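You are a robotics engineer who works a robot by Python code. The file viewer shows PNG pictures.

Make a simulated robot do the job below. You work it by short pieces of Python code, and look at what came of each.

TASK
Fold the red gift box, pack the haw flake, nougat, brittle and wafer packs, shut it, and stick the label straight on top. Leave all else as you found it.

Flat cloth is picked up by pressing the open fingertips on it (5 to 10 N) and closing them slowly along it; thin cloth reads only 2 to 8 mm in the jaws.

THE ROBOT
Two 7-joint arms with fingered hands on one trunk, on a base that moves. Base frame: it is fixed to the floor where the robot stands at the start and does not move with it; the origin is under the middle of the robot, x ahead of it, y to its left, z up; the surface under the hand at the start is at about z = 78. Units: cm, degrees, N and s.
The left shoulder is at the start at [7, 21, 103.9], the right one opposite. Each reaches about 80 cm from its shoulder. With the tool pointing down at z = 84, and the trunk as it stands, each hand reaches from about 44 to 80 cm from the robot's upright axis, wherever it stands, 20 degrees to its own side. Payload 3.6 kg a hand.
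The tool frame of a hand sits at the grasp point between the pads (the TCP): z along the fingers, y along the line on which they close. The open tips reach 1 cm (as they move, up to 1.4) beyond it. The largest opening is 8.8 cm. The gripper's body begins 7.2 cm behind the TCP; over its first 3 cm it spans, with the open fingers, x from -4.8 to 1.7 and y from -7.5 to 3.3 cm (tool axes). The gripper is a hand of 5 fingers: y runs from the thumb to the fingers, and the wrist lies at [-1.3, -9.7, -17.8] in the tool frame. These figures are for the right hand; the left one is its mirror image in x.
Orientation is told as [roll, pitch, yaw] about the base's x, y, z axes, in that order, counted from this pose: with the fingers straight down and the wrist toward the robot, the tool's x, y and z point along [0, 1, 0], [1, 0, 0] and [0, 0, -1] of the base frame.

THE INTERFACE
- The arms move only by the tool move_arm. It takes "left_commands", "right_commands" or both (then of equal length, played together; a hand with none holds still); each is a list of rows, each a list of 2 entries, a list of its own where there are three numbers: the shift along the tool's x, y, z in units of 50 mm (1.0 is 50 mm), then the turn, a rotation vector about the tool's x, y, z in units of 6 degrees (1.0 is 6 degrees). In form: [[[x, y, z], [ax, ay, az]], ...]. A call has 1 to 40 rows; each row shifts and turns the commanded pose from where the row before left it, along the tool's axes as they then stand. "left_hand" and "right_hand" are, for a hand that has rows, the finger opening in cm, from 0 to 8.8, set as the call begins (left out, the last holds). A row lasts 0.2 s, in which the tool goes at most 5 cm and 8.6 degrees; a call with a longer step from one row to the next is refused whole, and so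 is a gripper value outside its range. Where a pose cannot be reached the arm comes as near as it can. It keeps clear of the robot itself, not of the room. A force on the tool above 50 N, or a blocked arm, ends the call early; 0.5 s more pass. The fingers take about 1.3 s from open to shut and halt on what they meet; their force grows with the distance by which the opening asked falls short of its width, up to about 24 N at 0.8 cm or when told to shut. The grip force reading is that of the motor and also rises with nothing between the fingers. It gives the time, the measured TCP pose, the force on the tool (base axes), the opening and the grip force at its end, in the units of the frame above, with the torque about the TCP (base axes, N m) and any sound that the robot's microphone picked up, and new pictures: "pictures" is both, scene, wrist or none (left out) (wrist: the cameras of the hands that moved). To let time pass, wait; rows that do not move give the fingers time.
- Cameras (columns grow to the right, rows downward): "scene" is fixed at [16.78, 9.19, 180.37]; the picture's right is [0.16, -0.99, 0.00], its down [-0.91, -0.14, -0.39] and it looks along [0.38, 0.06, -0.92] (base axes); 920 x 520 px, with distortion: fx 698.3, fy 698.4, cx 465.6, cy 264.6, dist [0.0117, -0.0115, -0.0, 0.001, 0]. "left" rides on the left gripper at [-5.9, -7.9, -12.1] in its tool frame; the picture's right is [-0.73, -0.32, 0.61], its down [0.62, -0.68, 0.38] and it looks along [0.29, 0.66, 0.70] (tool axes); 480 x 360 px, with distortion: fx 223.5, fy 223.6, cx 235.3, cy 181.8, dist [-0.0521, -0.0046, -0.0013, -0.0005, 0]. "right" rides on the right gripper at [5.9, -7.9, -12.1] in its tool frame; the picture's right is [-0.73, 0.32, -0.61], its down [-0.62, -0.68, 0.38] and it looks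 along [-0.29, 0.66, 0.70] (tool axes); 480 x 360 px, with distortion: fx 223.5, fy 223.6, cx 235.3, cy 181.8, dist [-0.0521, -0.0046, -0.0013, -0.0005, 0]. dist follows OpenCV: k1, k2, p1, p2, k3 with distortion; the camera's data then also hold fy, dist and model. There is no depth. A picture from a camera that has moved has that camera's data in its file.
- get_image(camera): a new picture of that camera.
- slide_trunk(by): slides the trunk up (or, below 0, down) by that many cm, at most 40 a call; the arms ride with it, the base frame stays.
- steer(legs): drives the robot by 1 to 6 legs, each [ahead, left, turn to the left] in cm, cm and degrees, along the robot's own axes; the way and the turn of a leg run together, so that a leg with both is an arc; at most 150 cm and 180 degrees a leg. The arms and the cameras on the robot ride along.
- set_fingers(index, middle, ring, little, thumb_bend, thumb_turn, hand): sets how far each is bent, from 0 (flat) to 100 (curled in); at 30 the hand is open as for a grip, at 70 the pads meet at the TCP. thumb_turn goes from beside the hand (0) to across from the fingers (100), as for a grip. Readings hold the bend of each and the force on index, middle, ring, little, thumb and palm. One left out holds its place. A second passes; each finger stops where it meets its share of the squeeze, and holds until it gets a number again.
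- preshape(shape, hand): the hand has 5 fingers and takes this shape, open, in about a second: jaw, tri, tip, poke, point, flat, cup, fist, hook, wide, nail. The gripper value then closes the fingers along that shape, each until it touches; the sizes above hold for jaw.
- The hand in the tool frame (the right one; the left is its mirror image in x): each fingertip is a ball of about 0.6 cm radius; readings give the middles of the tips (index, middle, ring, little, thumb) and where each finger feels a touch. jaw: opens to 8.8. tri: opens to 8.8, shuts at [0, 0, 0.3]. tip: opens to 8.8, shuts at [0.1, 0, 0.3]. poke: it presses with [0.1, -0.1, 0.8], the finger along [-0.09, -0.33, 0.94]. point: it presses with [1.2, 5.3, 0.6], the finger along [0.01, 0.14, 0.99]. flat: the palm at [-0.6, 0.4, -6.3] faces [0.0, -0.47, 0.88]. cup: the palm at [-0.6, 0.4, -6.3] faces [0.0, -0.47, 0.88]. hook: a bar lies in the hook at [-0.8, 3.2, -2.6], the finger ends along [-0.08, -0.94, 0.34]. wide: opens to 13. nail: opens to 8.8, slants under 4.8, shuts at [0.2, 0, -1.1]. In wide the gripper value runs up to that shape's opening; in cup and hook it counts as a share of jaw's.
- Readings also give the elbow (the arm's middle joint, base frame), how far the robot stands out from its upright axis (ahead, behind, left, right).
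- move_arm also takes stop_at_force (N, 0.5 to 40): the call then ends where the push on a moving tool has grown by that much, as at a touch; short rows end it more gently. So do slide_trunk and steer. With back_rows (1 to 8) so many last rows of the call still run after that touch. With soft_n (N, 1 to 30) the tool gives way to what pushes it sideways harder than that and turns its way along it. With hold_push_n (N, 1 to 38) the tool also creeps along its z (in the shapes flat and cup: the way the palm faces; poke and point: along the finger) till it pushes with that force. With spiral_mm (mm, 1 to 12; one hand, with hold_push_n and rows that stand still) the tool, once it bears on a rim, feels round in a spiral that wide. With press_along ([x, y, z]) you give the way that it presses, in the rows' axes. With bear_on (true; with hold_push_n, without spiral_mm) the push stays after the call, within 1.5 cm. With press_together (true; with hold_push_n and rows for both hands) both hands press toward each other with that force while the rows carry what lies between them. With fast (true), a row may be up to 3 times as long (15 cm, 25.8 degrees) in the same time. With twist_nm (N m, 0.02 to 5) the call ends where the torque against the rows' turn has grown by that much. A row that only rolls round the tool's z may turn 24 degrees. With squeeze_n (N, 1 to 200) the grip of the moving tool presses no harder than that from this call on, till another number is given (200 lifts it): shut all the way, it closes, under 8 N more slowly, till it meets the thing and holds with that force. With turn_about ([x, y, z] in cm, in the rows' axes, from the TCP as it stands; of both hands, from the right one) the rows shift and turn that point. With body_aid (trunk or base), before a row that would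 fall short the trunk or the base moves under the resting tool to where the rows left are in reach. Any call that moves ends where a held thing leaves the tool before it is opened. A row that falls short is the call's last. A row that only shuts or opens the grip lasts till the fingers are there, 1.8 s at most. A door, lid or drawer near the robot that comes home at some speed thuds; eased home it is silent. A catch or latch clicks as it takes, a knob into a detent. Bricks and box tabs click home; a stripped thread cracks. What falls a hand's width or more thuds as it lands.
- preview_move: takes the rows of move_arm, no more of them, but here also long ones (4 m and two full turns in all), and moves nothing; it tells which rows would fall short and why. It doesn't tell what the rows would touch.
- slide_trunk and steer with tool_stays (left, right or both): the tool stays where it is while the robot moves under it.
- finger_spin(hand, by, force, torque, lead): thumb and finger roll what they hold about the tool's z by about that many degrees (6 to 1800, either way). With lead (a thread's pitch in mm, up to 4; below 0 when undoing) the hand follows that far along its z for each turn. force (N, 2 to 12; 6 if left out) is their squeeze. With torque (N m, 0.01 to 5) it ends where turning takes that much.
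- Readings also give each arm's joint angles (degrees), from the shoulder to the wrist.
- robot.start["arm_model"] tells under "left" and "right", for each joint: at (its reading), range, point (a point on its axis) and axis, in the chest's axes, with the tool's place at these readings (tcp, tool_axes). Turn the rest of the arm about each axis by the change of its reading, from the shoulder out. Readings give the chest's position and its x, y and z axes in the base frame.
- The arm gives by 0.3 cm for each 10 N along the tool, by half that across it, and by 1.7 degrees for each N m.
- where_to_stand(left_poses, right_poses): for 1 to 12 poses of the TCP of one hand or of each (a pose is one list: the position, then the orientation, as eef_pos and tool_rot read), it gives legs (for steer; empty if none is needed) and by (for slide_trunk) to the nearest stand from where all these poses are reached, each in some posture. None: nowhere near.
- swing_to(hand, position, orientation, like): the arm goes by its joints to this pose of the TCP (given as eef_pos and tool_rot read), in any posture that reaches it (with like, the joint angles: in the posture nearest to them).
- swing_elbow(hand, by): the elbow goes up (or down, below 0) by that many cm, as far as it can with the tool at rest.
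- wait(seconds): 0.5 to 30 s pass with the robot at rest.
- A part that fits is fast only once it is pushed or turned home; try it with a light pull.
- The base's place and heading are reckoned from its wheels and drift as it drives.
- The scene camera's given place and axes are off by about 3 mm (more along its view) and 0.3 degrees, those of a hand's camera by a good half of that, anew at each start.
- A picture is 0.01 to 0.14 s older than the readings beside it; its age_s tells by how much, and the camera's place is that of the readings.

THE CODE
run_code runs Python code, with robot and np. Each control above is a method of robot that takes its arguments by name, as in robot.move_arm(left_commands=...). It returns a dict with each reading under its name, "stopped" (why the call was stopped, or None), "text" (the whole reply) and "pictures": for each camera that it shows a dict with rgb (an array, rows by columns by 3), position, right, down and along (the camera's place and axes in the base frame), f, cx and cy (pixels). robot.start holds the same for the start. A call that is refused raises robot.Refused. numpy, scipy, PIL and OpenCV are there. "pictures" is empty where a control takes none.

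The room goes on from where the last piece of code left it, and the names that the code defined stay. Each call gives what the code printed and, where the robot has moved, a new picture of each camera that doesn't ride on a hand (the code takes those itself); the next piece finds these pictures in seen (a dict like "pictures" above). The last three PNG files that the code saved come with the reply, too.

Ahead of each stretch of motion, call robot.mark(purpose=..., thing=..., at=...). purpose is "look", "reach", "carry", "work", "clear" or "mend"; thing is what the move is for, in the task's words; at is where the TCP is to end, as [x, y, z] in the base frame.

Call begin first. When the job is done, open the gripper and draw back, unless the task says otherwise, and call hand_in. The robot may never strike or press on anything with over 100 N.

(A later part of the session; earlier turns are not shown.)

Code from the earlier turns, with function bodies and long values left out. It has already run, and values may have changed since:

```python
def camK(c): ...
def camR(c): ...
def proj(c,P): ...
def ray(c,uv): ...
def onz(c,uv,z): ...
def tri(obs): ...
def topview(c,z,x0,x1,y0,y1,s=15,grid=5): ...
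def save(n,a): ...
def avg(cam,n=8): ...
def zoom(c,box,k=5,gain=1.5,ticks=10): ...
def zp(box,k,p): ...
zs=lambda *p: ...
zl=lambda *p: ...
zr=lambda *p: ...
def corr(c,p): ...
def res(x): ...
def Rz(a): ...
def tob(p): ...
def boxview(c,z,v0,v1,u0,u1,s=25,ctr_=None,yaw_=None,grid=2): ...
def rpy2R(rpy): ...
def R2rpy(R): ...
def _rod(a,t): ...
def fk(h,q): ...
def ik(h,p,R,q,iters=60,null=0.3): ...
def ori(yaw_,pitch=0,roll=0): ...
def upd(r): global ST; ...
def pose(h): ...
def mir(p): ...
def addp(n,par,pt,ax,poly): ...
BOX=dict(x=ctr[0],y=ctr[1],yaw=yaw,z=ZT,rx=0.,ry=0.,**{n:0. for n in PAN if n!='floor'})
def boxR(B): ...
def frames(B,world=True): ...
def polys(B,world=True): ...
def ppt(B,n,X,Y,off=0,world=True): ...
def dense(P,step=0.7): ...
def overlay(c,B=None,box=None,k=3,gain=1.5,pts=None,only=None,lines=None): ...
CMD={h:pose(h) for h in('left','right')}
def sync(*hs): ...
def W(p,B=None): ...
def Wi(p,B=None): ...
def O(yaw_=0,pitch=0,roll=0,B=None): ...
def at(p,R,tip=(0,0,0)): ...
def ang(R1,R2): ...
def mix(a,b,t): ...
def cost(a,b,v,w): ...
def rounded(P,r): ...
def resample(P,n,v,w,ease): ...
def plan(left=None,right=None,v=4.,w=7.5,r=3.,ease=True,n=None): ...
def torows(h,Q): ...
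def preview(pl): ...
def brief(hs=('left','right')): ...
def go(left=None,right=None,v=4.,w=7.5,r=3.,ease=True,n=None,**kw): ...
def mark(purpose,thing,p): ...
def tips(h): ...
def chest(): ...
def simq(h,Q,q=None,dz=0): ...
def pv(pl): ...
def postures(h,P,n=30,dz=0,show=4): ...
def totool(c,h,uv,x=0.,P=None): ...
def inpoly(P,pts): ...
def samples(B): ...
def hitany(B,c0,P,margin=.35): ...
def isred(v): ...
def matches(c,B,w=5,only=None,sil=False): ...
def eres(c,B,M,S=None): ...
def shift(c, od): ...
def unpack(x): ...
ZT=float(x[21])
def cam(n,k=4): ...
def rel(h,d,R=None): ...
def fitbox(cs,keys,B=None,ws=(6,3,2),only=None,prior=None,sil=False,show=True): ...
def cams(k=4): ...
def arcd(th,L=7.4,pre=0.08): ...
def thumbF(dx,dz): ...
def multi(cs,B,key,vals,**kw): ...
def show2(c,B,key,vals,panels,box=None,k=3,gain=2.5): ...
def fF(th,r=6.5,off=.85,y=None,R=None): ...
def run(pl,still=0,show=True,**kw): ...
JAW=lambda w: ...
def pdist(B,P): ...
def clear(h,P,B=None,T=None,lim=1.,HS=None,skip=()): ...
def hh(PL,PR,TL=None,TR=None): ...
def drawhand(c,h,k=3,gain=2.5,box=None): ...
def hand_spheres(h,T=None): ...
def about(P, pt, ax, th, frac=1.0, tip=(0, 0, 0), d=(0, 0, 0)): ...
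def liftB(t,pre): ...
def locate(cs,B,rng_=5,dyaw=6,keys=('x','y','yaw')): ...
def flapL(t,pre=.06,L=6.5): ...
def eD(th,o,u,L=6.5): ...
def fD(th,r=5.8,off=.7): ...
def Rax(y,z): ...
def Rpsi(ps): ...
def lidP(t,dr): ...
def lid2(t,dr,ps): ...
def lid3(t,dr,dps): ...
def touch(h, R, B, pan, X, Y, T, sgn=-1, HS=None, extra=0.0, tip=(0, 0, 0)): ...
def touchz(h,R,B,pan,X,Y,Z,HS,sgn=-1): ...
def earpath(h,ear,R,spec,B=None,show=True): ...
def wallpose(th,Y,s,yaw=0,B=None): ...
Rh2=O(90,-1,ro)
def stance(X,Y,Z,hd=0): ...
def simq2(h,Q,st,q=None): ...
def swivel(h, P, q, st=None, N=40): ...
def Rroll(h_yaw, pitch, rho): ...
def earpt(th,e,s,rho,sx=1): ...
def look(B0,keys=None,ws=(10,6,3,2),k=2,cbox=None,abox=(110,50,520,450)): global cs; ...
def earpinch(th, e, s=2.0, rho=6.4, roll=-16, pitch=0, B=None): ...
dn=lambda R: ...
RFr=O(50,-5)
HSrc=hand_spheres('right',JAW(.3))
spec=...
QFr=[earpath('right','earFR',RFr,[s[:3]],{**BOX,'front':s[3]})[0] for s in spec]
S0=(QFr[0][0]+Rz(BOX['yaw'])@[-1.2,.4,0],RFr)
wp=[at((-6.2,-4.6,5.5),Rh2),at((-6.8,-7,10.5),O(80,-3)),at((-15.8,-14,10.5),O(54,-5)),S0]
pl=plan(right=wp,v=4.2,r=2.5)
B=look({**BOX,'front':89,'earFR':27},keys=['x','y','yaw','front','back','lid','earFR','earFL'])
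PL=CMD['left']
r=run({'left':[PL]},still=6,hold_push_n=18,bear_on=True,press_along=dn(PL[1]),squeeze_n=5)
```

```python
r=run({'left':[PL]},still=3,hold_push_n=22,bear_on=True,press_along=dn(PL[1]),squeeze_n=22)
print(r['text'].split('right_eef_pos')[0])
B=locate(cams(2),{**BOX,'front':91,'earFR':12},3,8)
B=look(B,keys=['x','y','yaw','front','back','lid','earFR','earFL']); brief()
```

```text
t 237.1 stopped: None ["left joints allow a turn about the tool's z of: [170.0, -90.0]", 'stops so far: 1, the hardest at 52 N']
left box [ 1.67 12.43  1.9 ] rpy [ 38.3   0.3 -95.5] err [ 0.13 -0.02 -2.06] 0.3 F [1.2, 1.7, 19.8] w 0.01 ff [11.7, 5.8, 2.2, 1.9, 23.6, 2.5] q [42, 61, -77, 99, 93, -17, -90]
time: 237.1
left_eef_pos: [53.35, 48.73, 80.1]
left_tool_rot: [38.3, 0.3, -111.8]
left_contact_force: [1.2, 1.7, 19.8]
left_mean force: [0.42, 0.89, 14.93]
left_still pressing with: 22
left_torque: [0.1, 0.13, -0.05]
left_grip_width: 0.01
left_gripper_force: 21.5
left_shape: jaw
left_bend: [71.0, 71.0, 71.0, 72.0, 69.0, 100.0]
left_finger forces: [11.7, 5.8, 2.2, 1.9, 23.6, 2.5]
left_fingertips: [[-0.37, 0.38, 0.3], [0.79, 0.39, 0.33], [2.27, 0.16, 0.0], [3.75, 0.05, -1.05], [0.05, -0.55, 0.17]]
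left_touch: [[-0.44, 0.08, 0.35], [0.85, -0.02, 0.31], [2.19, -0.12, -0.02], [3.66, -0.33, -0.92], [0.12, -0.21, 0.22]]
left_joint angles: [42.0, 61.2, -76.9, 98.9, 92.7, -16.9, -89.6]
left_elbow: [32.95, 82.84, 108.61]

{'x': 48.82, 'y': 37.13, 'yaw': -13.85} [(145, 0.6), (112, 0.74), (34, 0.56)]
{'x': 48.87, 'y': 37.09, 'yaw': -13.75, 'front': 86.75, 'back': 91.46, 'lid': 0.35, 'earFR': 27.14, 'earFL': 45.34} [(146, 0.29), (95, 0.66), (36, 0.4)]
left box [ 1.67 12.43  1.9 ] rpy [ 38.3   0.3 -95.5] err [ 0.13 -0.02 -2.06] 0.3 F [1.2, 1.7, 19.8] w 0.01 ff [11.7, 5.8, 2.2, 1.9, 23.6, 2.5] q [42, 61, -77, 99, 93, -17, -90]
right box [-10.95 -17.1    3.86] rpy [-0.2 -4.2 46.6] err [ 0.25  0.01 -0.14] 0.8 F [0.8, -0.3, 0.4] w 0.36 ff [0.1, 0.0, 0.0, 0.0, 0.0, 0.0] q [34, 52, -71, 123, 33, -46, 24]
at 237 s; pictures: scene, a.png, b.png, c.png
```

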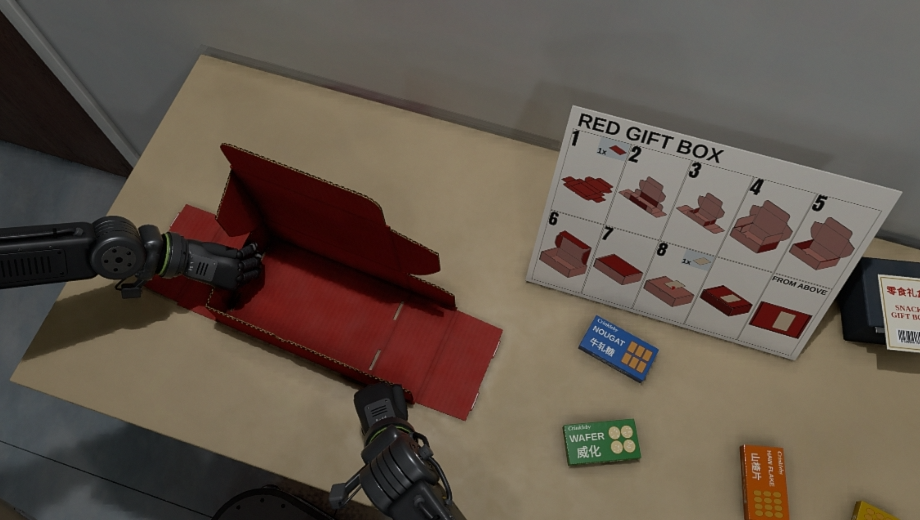

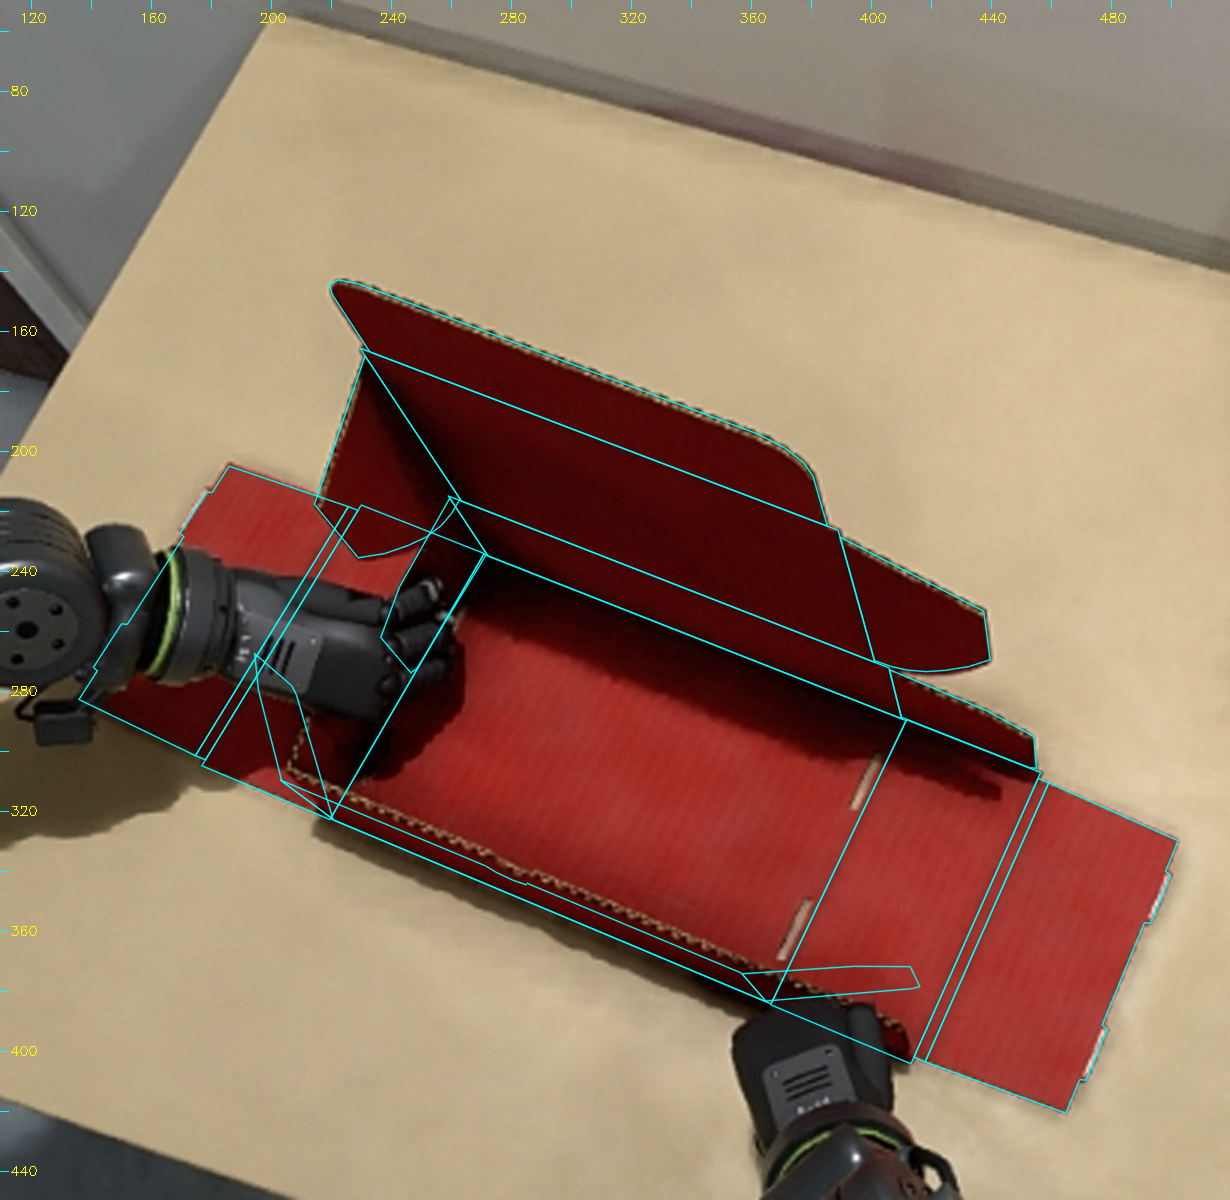

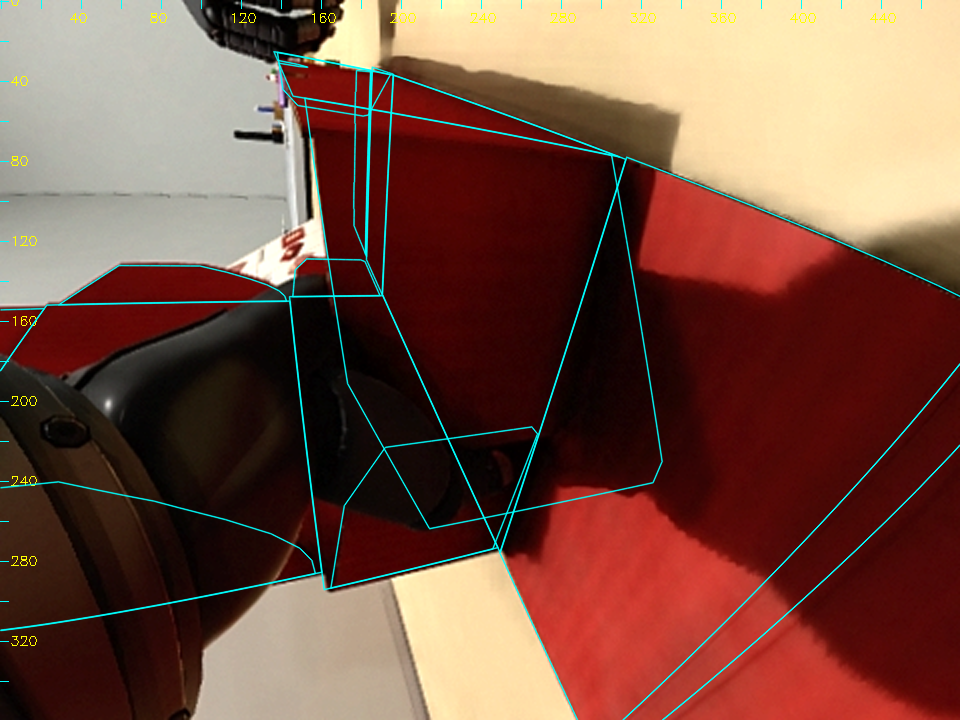

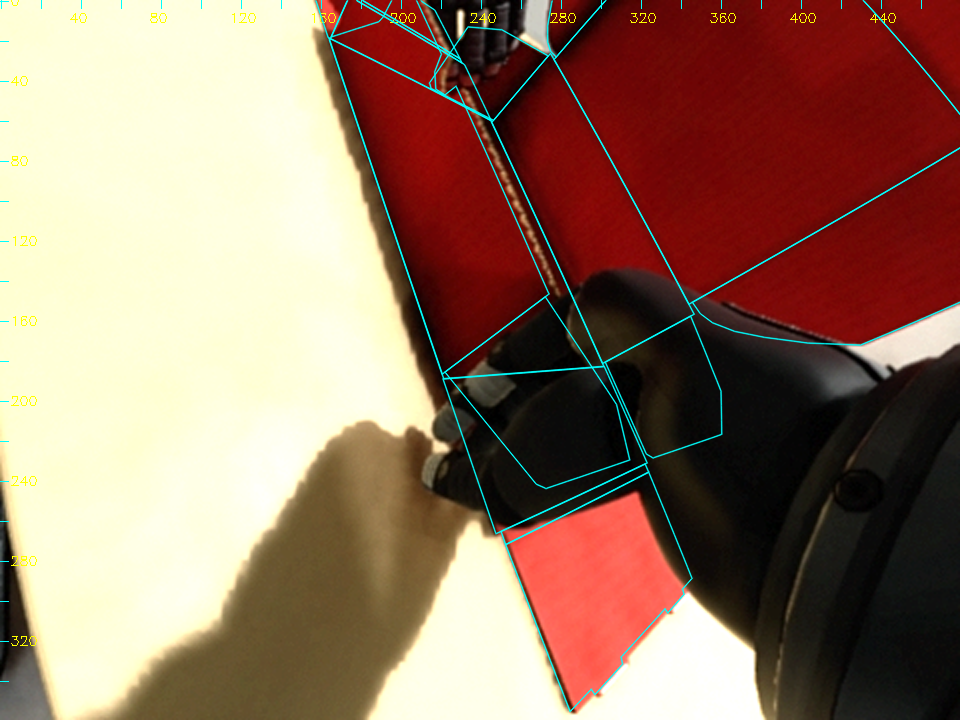

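```python
BOX.update(x=48.87,y=37.09,yaw=-13.75,front=91,back=91.3,earFR=2,earFL=85)
RFr=O(48,-5)
spec=[(5,3.9,5.),(25,4,4.8),(45,4.2,4.7),(65,4.4,4.8),(85,4.6,4.8),(105,4.6,4.6),(120,4.5,4.7),(135,4.3,5.),(147,4.1,5.2),(158,4.,5.3)]
QFr=earpath('right','earFR',RFr,spec,BOX)
print()
for yw,pt in((15,-5),(30,-5),(15,-15)):
    print(yw,pt)
    specB=[(-5,4,4.5),(20,4,4.5),(45,4.2,4.5),(65,4.4,4.6),(85,4.6,4.8),(105,4.6,5),(120,4.5,5.2),(135,4.3,5.4),(147,4.1,5.5),(158,4.,5.6)]
    QBr=earpath('right','earBR',O(yw,pt),specB,{**BOX,'earFR':90})
    print([round(m) for q,e,m,J in simq('right',QBr)])
```

```text
5 [-11.4 -17.6   3.9] ('little', 's', np.float64(6.0), 'rho', np.float64(7.0), 3.8) []
25 [ -9. -18.   4.] ('ring', 's', np.float64(6.5), 'rho', np.float64(6.2), 3.3) []
45 [ -6.7 -17.6   4.2] ('middle', 's', np.float64(7.0), 'rho', np.float64(5.4), 2.8) []
65 [ -4.8 -16.8   4.4] ('index', 's', np.float64(7.2), 'rho', np.float64(4.7), 2.7) []
85 [ -3.5 -15.3   4.6] ('index', 's', np.float64(6.9), 'rho', np.float64(5.4), 2.6) []
105 [ -3.  -13.2   4.6] ('index', 's', np.float64(6.4), 'rho', np.float64(5.7), 2.2) []
120 [ -3.  -11.5   4.5] ('index', 's', np.float64(6.3), 'rho', np.float64(6.2), 1.9) []
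135 [-3.5 -9.7  4.3] ('index', 's', np.float64(6.0), 'rho', np.float64(6.7), 1.4) []
147 [-4.2 -8.6  4.1] ('thumb', 's', np.float64(6.9), 'rho', np.float64(2.8), 1.2) [(0.83, 'thumbbase', 'front')]
158 [-4.4 -8.   4. ] ('thumb', 's', np.float64(7.5), 'rho', np.float64(2.6), 1.7) [(0.54, 'thumbbase', 'front'), (0.74, 'thumb', 'front')]

15 -5
-5 [ 11.6 -16.4   4. ] ('thumb', 's', np.float64(7.4), 'rho', np.float64(5.0), 3.2) [(-1.23, 'flange', 'dustR'), (-1.2, 'palm', 'dustR'), (-0.33, 'thumbbase', 'dustR')]
20 [  9.  -17.4   4. ] ('thumb', 's', np.float64(6.8), 'rho', np.float64(5.9), 2.7) [(-1.14, 'palm', 'dustR')]
45 [  6.1 -16.7   4.2] ('thumb', 's', np.float64(6.4), 'rho', np.float64(6.2), 1.7) [(-0.59, 'palm', 'dustR'), (-0.28, 'index', 'dustR'), (-0.27, 'middle', 'dustR')]
65 [  4.3 -15.1   4.4] ('thumb', 's', np.float64(6.0), 'rho', np.float64(6.2), 1.0) [(0.68, 'middle', 'dustR'), (0.72, 'ring', 'dustR'), (0.79, 'palm', 'dustR')]
85 [  3.4 -14.4   4.6] ('index', 's', np.float64(6.9), 'rho', np.float64(2.9), 1.7) []
105 [  2.6 -13.2   4.6] ('index', 's', np.float64(6.9), 'rho', np.float64(3.6), 2.3) []
120 [  2.2 -11.9   4.5] ('index', 's', np.float64(6.8), 'rho', np.float64(4.3), 2.6) [(0.3, 'thumb', 'earFR')]
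135 [  2.2 -10.4   4.3] ('index', 's', np.float64(7.1), 'rho', np.float64(4.9), 2.8) [(0.86, 'thumb', 'earFR')]
147 [ 2.6 -9.2  4.1] ('index', 's', np.float64(6.9), 'rho', np.float64(5.5), 2.9) []
158 [ 3.2 -8.1  4. ] ('middle', 's', np.float64(6.8), 'rho', np.float64(4.5), 2.9) []
[33, 31, 28, 26, 25, 24, 24, 23, 24, 24]
30 -5
-5 [ 11.3 -16.5   4. ] ('thumb', 's', np.float64(6.8), 'rho', np.float64(5.5), 2.9) [(-1.06, 'palm', 'dustR'), (-0.44, 'flange', 'dustR'), (0.37, 'thumbbase', 'dustR')]
20 [  8.5 -17.2   4. ] ('thumb', 's', np.float64(6.8), 'rho', np.float64(6.3), 2.1) [(-1.26, 'palm', 'dustR'), (0.45, 'index', 'dustR')]
45 [  5.7 -16.3   4.2] ('thumb', 's', np.float64(6.4), 'rho', np.float64(6.4), 1.2) [(-0.54, 'middle', 'dustR'), (-0.49, 'palm', 'dustR'), (0.26, 'index', 'dustR'), (0.3, 'ring', 'dustR')]
65 [  4.5 -15.6   4.4] ('index', 's', np.float64(7.2), 'rho', np.float64(2.5), 1.5) [(0.07, 'ring', 'dustR'), (0.11, 'palm', 'dustR'), (0.48, 'middle', 'dustR'), (0.87, 'little', 'dustR')]
85 [  3.4 -14.8   4.6] ('index', 's', np.float64(6.9), 'rho', np.float64(3.3), 2.1) []
105 [  2.5 -13.4   4.6] ('index', 's', np.float64(6.9), 'rho', np.float64(4.0), 2.5) []
120 [  2.1 -12.    4.5] ('index', 's', np.float64(6.8), 'rho', np.float64(4.8), 2.7) [(0.52, 'thumb', 'earFR')]
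135 [  2.2 -10.4   4.3] ('index', 's', np.float64(6.6), 'rho', np.float64(5.5), 2.8) [(0.67, 'thumb', 'earFR')]
147 [ 2.5 -9.2  4.1] ('middle', 's', np.float64(6.9), 'rho', np.float64(4.5), 2.9) []
158 [ 3.  -8.2  4. ] ('ring', 's', np.float64(7.1), 'rho', np.float64(3.5), 3.1) []
[40, 39, 36, 35, 34, 32, 31, 31, 31, 31]
15 -15
-5 [ 12.8 -16.3   4. ] ('thumbbase', 's', np.float64(7.5), 'rho', np.float64(5.2), 4.4) [(-1.34, 'palm', 'dustR'), (-0.44, 'flange', 'dustR'), (0.23, 'thumbbase', 'dustR')]
20 [  9.5 -17.6   4. ] ('thumb', 's', np.float64(7.0), 'rho', np.float64(6.4), 3.2) [(-0.76, 'palm', 'dustR'), (0.67, 'index', 'dustR')]
45 [  6.2 -16.8   4.2] ('thumb', 's', np.float64(6.0), 'rho', np.float64(6.5), 1.9) [(0.49, 'middle', 'dustR'), (0.53, 'index', 'dustR'), (0.55, 'palm', 'dustR')]
65 [  4.3 -15.2   4.4] ('thumb', 's', np.float64(6.3), 'rho', np.float64(6.9), 1.1) []
85 [  3.4 -14.3   4.6] ('index', 's', np.float64(7.2), 'rho', np.float64(3.4), 1.6) []
105 [  2.7 -12.9   4.6] ('index', 's', np.float64(6.6), 'rho', np.float64(4.0), 2.0) [(0.85, 'thumb', 'earFR')]
120 [  2.4 -11.6   4.5] ('index', 's', np.float64(7.1), 'rho', np.float64(4.5), 2.2) [(0.05, 'thumb', 'earFR'), (0.83, 'thumbbase', 'earFR')]
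135 [  2.5 -10.1   4.3] ('index', 's', np.float64(6.9), 'rho', np.float64(5.2), 2.4) [(0.87, 'thumb', 'earFR')]
147 [ 3.  -8.9  4.1] ('index', 's', np.float64(6.7), 'rho', np.float64(5.6), 2.4) []
158 [ 3.8 -7.9  4. ] ('index', 's', np.float64(6.6), 'rho', np.float64(6.1), 2.3) []
[42, 39, 35, 32, 30, 28, 27, 26, 26, 26]
at 237 s; pictures: none, as the robot has not moved
```

```python
def earpath2(h,ear,spec,B):
    Q=[]
    for e,Z,rho,yw,pt,ro in spec: Q+=earpath(h,ear,O(yw,pt,ro),[(e,Z,rho)],B)
    print([round(m) for q,e,m,J in simq(h,Q)]); return Q
QFr=earpath2('right','earFR',[(5,3.9,5.,48,-5,0),(25,4,4.8,48,-5,0),(45,4.2,4.7,50,-5,0),(65,4.4,4.8,54,-5,0),(85,4.6,4.8,60,-5,0),(105,4.6,4.6,67,-5,0),(120,4.5,4.7,73,-5,0),(135,4.3,5.,79,-5,0),(147,4.1,5.2,84,-5,0),(157,4.,5.3,88,-5,0)],BOX)
print()
QBr=earpath2('right','earBR',[(-12,3.6,5.8,62,-28,0),(0,3.6,5.8,62,-28,0),(20,3.6,5.8,62,-28,0),(45,3.8,5.6,62,-27,0),(65,4,5.4,60,-25,0),(85,4.2,5.2,56,-22,0),(105,4.3,5.4,50,-20,0),(120,4.3,5.6,44,-18,0),(135,4.2,5.8,38,-17,0),(147,4.1,6,32,-16,0),(157,4.,6.2,28,-15,0)],{**BOX,'earFR':90})
```

```text
5 [-11.4 -17.6   3.9] ('little', 's', np.float64(6.0), 'rho', np.float64(7.0), 3.8) []
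25 [ -9. -18.   4.] ('ring', 's', np.float64(6.5), 'rho', np.float64(6.2), 3.3) []
45 [ -6.8 -17.6   4.2] ('middle', 's', np.float64(7.0), 'rho', np.float64(5.3), 2.9) []
65 [ -4.8 -16.8   4.4] ('index', 's', np.float64(7.2), 'rho', np.float64(4.4), 2.7) []
85 [ -3.5 -15.4   4.6] ('index', 's', np.float64(6.9), 'rho', np.float64(5.0), 2.7) []
105 [ -2.9 -13.6   4.6] ('index', 's', np.float64(6.9), 'rho', np.float64(5.2), 2.6) []
120 [ -2.7 -12.1   4.5] ('index', 's', np.float64(6.8), 'rho', np.float64(5.6), 2.5) []
135 [ -2.8 -10.4   4.3] ('index', 's', np.float64(6.6), 'rho', np.float64(6.2), 2.3) []
147 [-3.4 -9.1  4.1] ('index', 's', np.float64(6.4), 'rho', np.float64(6.6), 2.2) []
157 [-4.1 -8.2  4. ] ('index', 's', np.float64(6.2), 'rho', np.float64(6.8), 2.0) []
[25, 29, 34, 40, 40, 37, 35, 32, 30, 29]

-12 [ 11.8 -17.4   3.6] ('thumb', 's', np.float64(5.2), 'rho', np.float64(8.4), 2.6) []
0 [  9.9 -18.    3.6] ('thumb', 's', np.float64(4.7), 'rho', np.float64(8.2), 1.8) []
20 [  7.2 -18.1   3.6] ('index', 's', np.float64(6.9), 'rho', np.float64(4.9), 1.2) []
45 [  5.2 -17.3   3.8] ('index', 's', np.float64(6.6), 'rho', np.float64(4.9), 1.6) []
65 [  3.9 -16.2   4. ] ('index', 's', np.float64(6.8), 'rho', np.float64(4.9), 1.8) []
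85 [  3.  -14.7   4.2] ('index', 's', np.float64(6.4), 'rho', np.float64(4.9), 2.0) []
105 [  2.2 -12.9   4.3] ('index', 's', np.float64(6.5), 'rho', np.float64(5.4), 2.1) []
120 [  2.1 -11.4   4.3] ('index', 's', np.float64(6.4), 'rho', np.float64(5.8), 2.2) [(0.29, 'thumb', 'earFR')]
135 [ 2.4 -9.7  4.2] ('index', 's', np.float64(6.3), 'rho', np.float64(6.2), 2.2) [(0.39, 'thumb', 'earFR'), (0.66, 'thumbbase', 'earFR')]
147 [ 2.8 -8.5  4.1] ('middle', 's', np.float64(6.7), 'rho', np.float64(5.1), 2.3) []
157 [ 3.3 -7.5  4. ] ('middle', 's', np.float64(6.6), 'rho', np.float64(5.5), 2.4) []
[29, 29, 30, 32, 36, 42, 45, 42, 39, 35, 33]
at 237 s; pictures: none, as the robot has not moved
```

```python
sync('right')
mark('work','front-right ear of the red gift box',QFr[-1][0])
r=go(right=QFr[1:],v=2.3,r=1)
B=locate(cams(2),{**BOX,'earFR':155},3,6)
B=look(B,keys=['x','y','yaw','earFR']); brief()
```

```text
t 240.1 stopped: None ["right joints allow a turn about the tool's z of: [90.0, -90.0]", 'stops so far: 1, the hardest at 52 N']
right box [-4.12 -8.11  3.9 ] rpy [ 0.2 -4.9 87.7] err [ 0.01  0.04 -0.1 ] 0.3 F [0.8, 0.0, 0.2] w 0.36 ff [0.6, 0.0, 0.0, 0.0, 0.0, 0.0] q [56, 28, -80, 86, 92, -50, -51]
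{'x': 49.46, 'y': 36.86, 'yaw': -10.99} [(129, 0.32), (80, 0.85), (38, 0.6)]
{'x': 49.47, 'y': 36.87, 'yaw': -10.99, 'earFR': 128.89} [(129, 0.33), (83, 0.87), (39, 0.6)]
left box [ 1.65 12.44  1.92] rpy [ 38.2   0.3 -98. ] err [ 0.21  0.03 -2.04] 0.3 F [-0.5, -1.4, 20.8] w 0.01 ff [13.5, 6.9, 2.2, 1.2, 24.1, 3.3] q [42, 61, -77, 99, 93, -17, -89]
right box [-4.12 -8.11  3.9 ] rpy [ 0.2 -4.9 87.7] err [ 0.01  0.04 -0.1 ] 0.3 F [0.8, 0.0, 0.2] w 0.36 ff [0.6, 0.0, 0.0, 0.0, 0.0, 0.0] q [56, 28, -80, 86, 92, -50, -51]
at 240 s; pictures: scene, a.png, b.png, c.png
```

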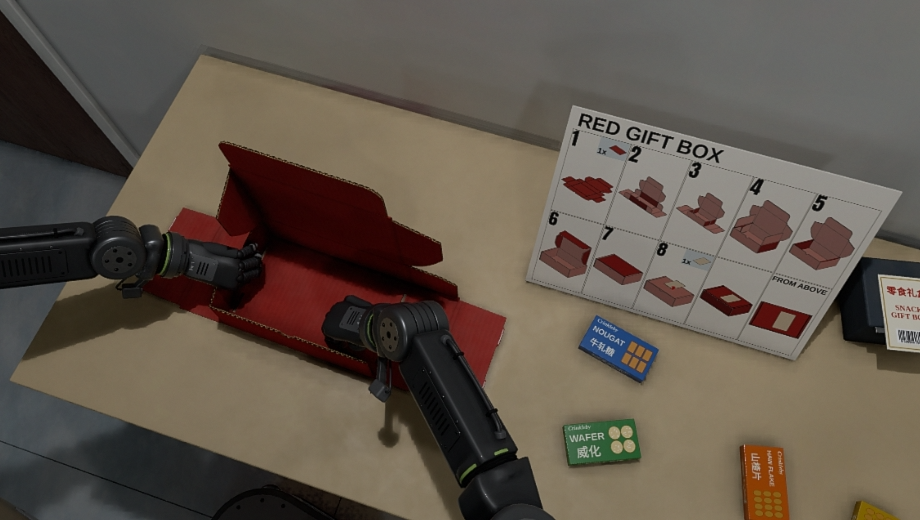

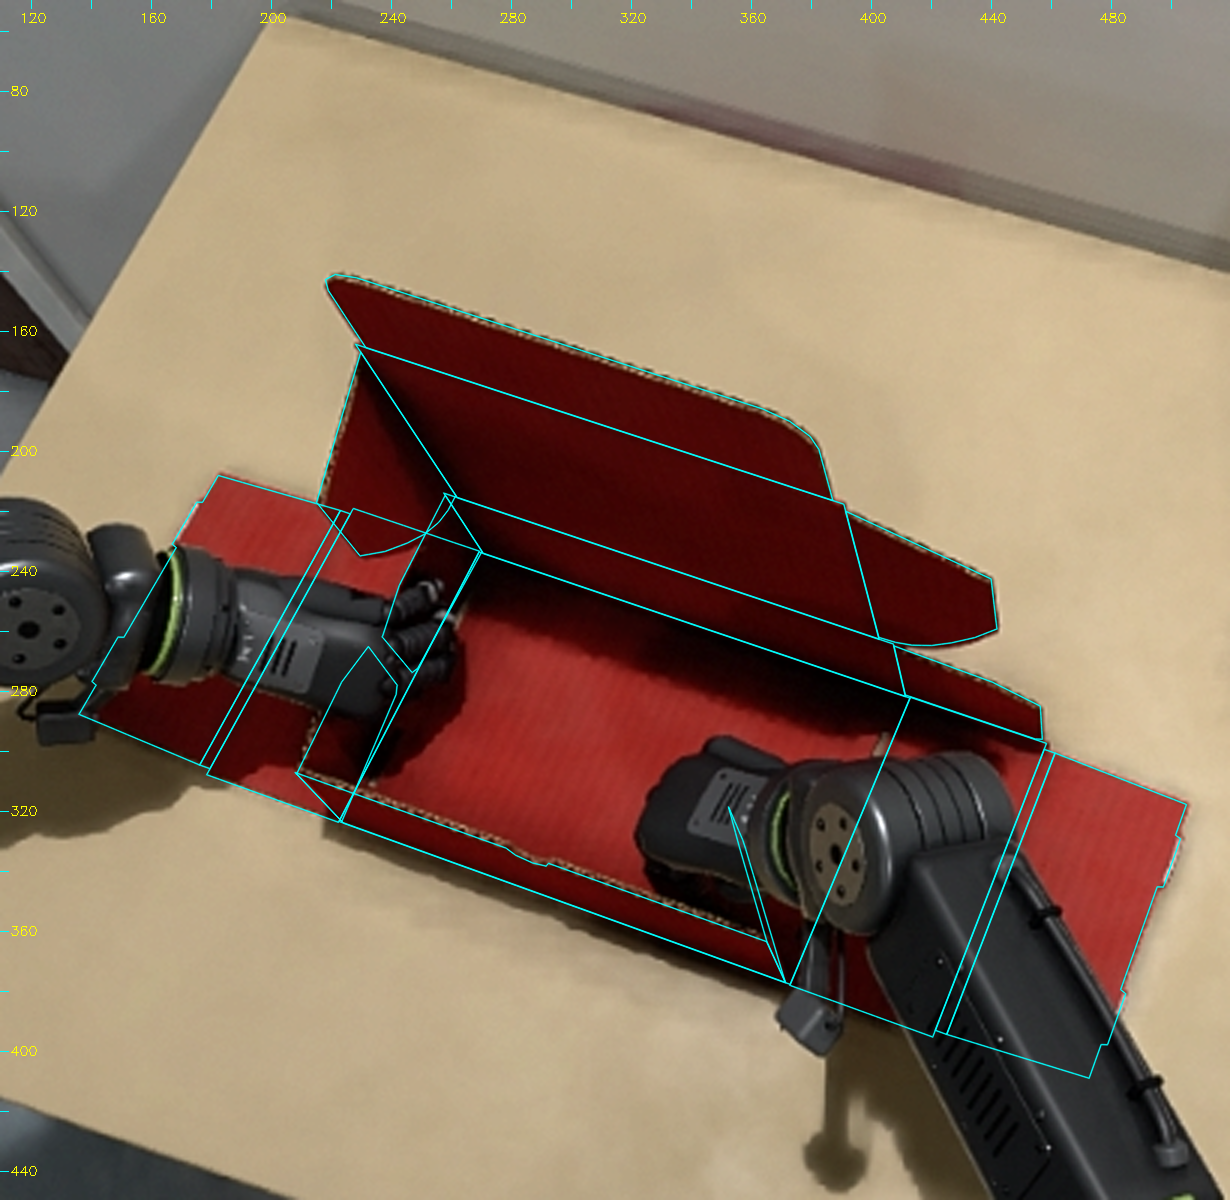

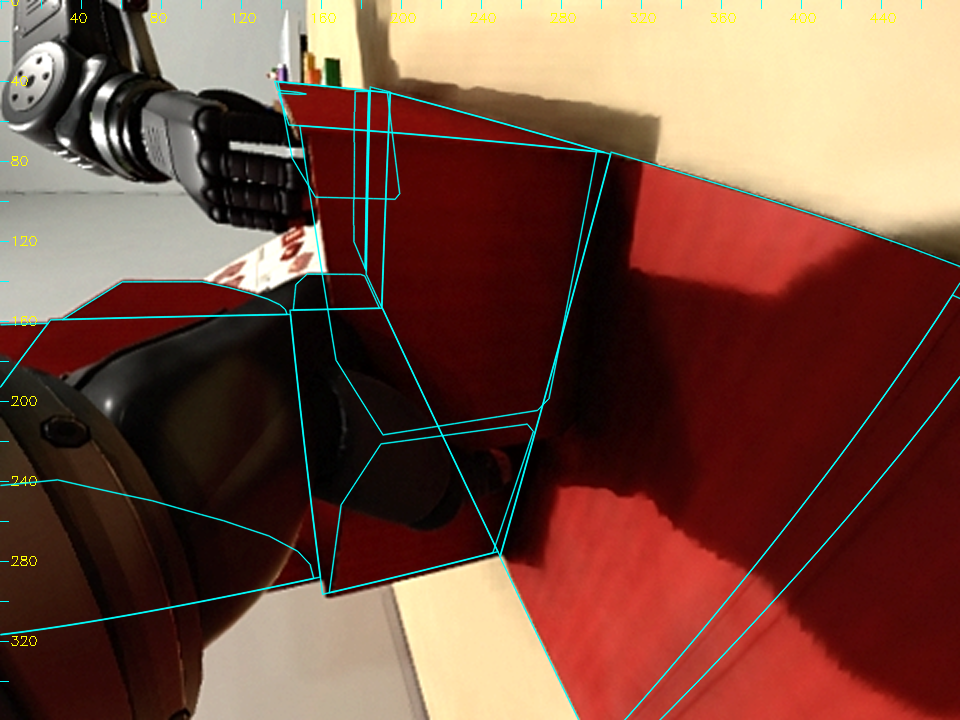

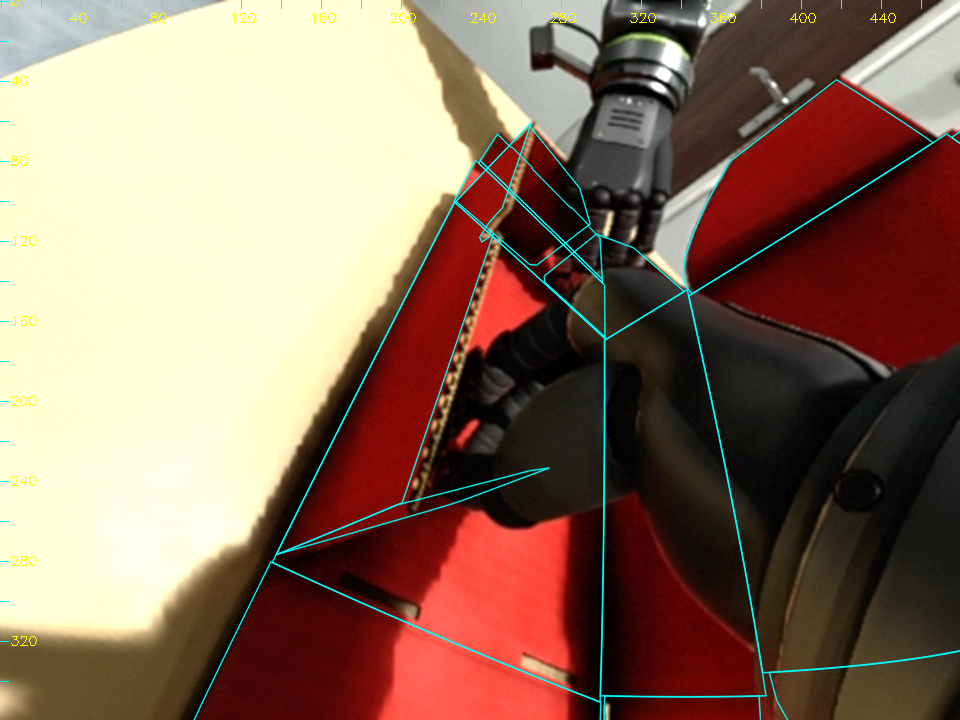

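```python
BOX.update(x=49.47,y=36.87,yaw=-10.99,earFR=98)
print(Wi(pose('right')[0]).round(1),'sheet',Wi([58,5.5,ZT]).round(1),Wi([54,-37,ZT]).round(1),'nougat',Wi([49,-10,ZT]).round(1),'wafer',Wi([35,-8,ZT]).round(1))
Bq={**BOX,'x':BOX['x']-.4,'yaw':BOX['yaw']-2}
QBr=earpath2('right','earBR',[(-10,3.6,5.1,62,-28,0),(0,3.6,5.1,62,-28,0),(20,3.6,5.4,62,-28,0)],BOX)+earpath2('right','earBR',[(45,3.8,5.6,62,-27,0),(65,4,5.4,60,-25,0),(85,4.2,5.2,56,-22,0),(105,4.3,5.4,50,-20,0),(120,4.3,5.6,44,-18,0),(135,4.2,5.8,38,-17,0),(147,4.1,6,32,-16,0),(155,4.,6.2,28,-15,0)],Bq)
sync('right')
wp=[at((-2.8,-11,4.2),O(80,-8)),at((-1.5,-18,4.3),O(70,-18)),at((4,-23,4.2),O(62,-28)),at((12,-22.5,3.8),O(62,-28)),QBr[0]]
pl=plan(right=wp,v=4,r=2.5)
for P,(q,e,m,J) in zip(pl['right'],simq('right',pl['right'])): print(Wi(P[0]).round(1),round(m),'elbow',Wi(J[3]).round(),'wrist',Wi(J[5]).round(),clear('right',P,BOX,HS=HSrc,lim=1.2)[:3])
print(pv(pl))
```

```text
[-5.1 -7.8  3.9] sheet [ 14.4 -29.2   0. ] [ 18.5 -71.7   0. ] nougat [  8.5 -46.1   0. ] wafer [ -5.7 -46.8   0. ]
-10 [ 11.9 -16.7   3.6] ('thumb', 's', np.float64(5.6), 'rho', np.float64(8.2), 3.0) []
0 [ 10.3 -17.4   3.6] ('thumb', 's', np.float64(5.2), 'rho', np.float64(8.1), 2.3) []
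20 [  7.3 -17.8   3.6] ('index', 's', np.float64(6.9), 'rho', np.float64(4.5), 1.2) []
[12, 23, 26]
45 [  4.2 -17.6   3.8] ('index', 's', np.float64(6.6), 'rho', np.float64(4.9), 1.6) []
65 [  2.9 -16.4   4. ] ('index', 's', np.float64(6.8), 'rho', np.float64(4.9), 1.8) []
85 [  2.1 -14.9   4.2] ('index', 's', np.float64(6.4), 'rho', np.float64(4.9), 2.0) []
105 [  1.4 -13.1   4.3] ('index', 's', np.float64(6.5), 'rho', np.float64(5.4), 2.1) []
120 [  1.3 -11.5   4.3] ('index', 's', np.float64(6.4), 'rho', np.float64(5.8), 2.2) []
135 [ 1.6 -9.9  4.2] ('middle', 's', np.float64(6.9), 'rho', np.float64(4.8), 2.2) [(0.16, 'thumb', 'earFR')]
147 [ 2.1 -8.7  4.1] ('middle', 's', np.float64(6.7), 'rho', np.float64(5.2), 2.3) [(0.73, 'thumb', 'earFR'), (0.9, 'thumbbase', 'earFR')]
155 [ 2.5 -7.8  4. ] ('middle', 's', np.float64(6.6), 'rho', np.float64(5.5), 2.4) []
[33, 37, 43, 48, 46, 42, 38, 35]
[-4.1 -9.3  4. ] 31 elbow [-26. -39.  27.] wrist [ -4. -21.  21.] [(-0.86, 'thumb', 'earFR'), (0.28, 'thumbbase', 'earFR')]
[ -2.5 -12.5   4.2] 32 elbow [-28. -41.  26.] wrist [ -4. -25.  20.] [(-0.61, 'middle', 'earFR'), (-0.58, 'index', 'earFR'), (-0.03, 'ring', 'earFR')]
[ -1.9 -15.9   4.3] 32 elbow [-31. -42.  25.] wrist [ -5. -30.  19.] []
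[ -0.3 -19.    4.3] 30 elbow [-32. -42.  23.] wrist [ -5. -34.  18.] []
[  2.4 -21.5   4.2] 27 elbow [-32. -40.  22.] wrist [ -4. -37.  16.] []
[  5.7 -22.8   4.1] 23 elbow [-29. -38.  22.] wrist [ -1. -38.  15.] []
[  9.4 -22.7   3.9] 19 elbow [-25. -34.  25.] wrist [  3. -38.  15.] []
[ 11.9 -20.6   3.7] 9 elbow [-21. -30.  28.] wrist [  5. -36.  15.] []
[ 11.9 -18.    3.6] 9 elbow [-21. -28.  28.] wrist [  5. -33.  15.] []
[ 11.9 -16.7   3.6] 12 elbow [-21. -28.  28.] wrist [  5. -32.  15.] [(0.95, 'thumbbase', 'earBR'), (1.15, 'thumb', 'earBR')]
10 rows; ['right hand would fall short: row 8 (row 8: the arm is stretched; short by 0.8 cm and 0.0 degrees; another posture of the arm reaches the last pose; with body_aid the robot looks for a place from which the rows are in reach)']
None
at 240 s; pictures: scene
```

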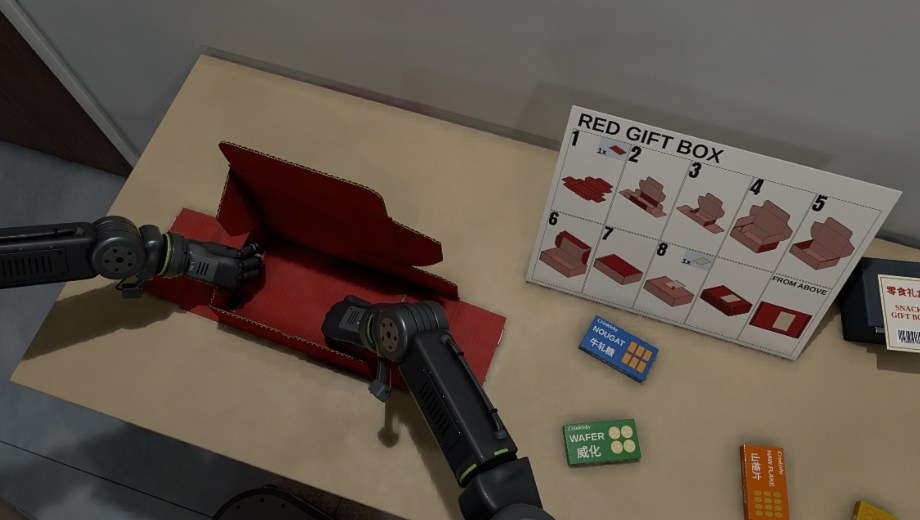

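```python
mark('reach','back-right ear of the red gift box',QBr[0][0])
r=upd(robot.slide_trunk(by=-9,tool_stays='both')); print(r['stopped'],r.get('left_still pressing with')); brief()
sync('right')
S0=(QBr[0][0]+Rz(BOX['yaw'])@[-.4,0,0],QBr[0][1])
wp=[at((-2.8,-11,4.2),O(80,-8)),at((-1.5,-18,4.3),O(70,-18)),at((4,-22.5,4.2),O(62,-28)),at((11.5,-22,3.8),O(62,-28)),S0]
pl=plan(right=wp,v=4,r=2.5)
print([(round(m),clear('right',P,BOX,HS=HSrc,lim=.8)[:1]) for P,(q,e,m,J) in zip(pl['right'],simq('right',pl['right']))])
o=pv(pl)
```

```text
None 22
left box [ 1.59 12.43  1.92] rpy [  38.2    0.2 -100.8] err [ 0.18  0.02 -2.04] 0.2 F [1.6, -0.3, 19.4] w 0.01 ff [12.8, 6.6, 2.0, 1.3, 24.3, 3.8] q [50, 68, -74, 111, 85, -25, -73]
right box [-5.11 -7.84  3.9 ] rpy [ 0.1 -4.7 85. ] err [ 0.02 -0.04  0.  ] 0.2 F [0.4, 0.1, 0.5] w 0.29 ff [0.4, 0.0, 0.0, 0.0, 0.0, 0.0] q [64, 32, -78, 96, 94, -56, -41]
[(28, [(-0.83, 'thumb', 'earFR')]), (29, [(-0.66, 'index', 'earFR')]), (31, []), (31, []), (29, []), (26, []), (23, [(0.57, 'index', 'earBR')]), (22, []), (24, []), (25, [(0.61, 'thumbbase', 'earBR')])]
10 rows; ['every row is in reach']
at 242 s; pictures: scene
```

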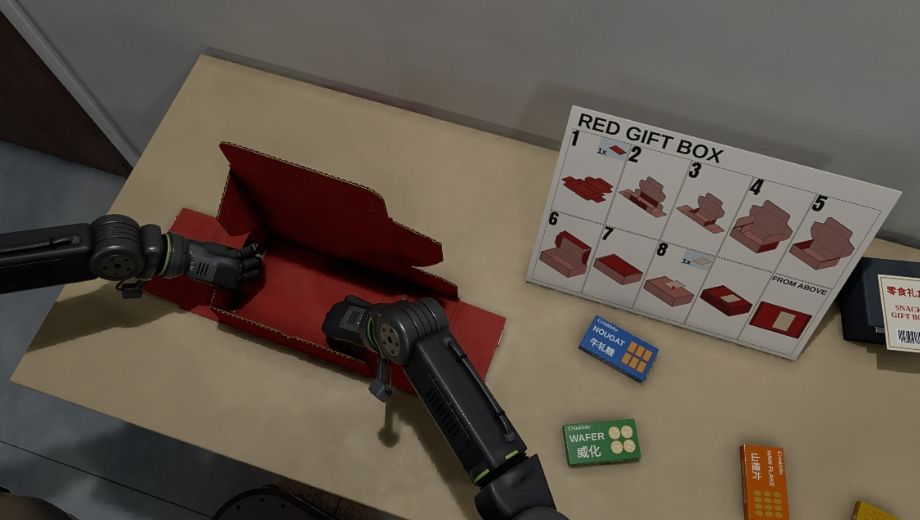

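```python
wp=[at((-2.8,-11,4.2),O(80,-8)),at((-1.5,-18,4.3),O(70,-18)),at((4,-23,4.2),O(62,-28)),at((11.6,-22.6,3.8),O(62,-28)),S0]
r=go(right=wp,v=4,r=2.2)
mark('work','back-right ear of the red gift box',QBr[4][0])
r=go(right=QBr[1:5],v=2.3,r=1)
B=locate(cams(2),{**BOX,'earBR':62},3,6)
B=look(B,keys=['x','y','yaw','earFR','earBR','front']); brief()
```

```text
t 245.3 stopped: None ["right joints allow a turn about the tool's z of: [20.0, -20.0]", 'stops so far: 1, the hardest at 52 N']
right box [ 11.44 -16.59   3.67] rpy [ -0.1 -28.1  62.3] err [-0.03  0.16  0.07] 0.3 F [-0.4, 0.9, 0.1] w 0.4 ff [0.0, 0.0, 0.0, 0.0, 0.0, 0.1] q [57, 24, -58, 54, 118, -50, -75]
t 246.9 stopped: None ["right joints allow a turn about the tool's z of: [10.0, -110.0]", 'stops so far: 1, the hardest at 52 N']
right box [  2.8  -16.43   4.08] rpy [  0.  -25.2  60. ] err [-0.13  0.01  0.08] 0.2 F [0.6, -1.2, 0.4] w 0.35 ff [0.9, 0.0, 0.1, 0.0, 0.0, 0.1] q [52, 42, -66, 88, 108, -36, -53]
{'x': 49.24, 'y': 36.91, 'yaw': -12.03} [(138, 0.3), (109, 0.44), (18, 0.99)]
{'x': 49.25, 'y': 36.91, 'yaw': -12.04, 'earFR': 93.64, 'earBR': 60.74, 'front': 92.06} [(139, 0.31), (113, 0.47), (32, 1.14)]
left box [ 1.58 12.41  1.88] rpy [  38.2    0.2 -100.9] err [ 0.17  0.   -2.08] 0.2 F [2.7, -0.9, 21.6] w 0.01 ff [12.5, 7.0, 2.3, 1.4, 25.2, 4.2] q [50, 69, -74, 111, 85, -25, -74]
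right box [  2.8  -16.43   4.08] rpy [  0.  -25.2  60. ] err [-0.13  0.01  0.08] 0.2 F [0.6, -1.2, 0.4] w 0.35 ff [0.9, 0.0, 0.1, 0.0, 0.0, 0.1] q [52, 42, -66, 88, 108, -36, -53]
at 247 s; pictures: scene, a.png, b.png, c.png
```

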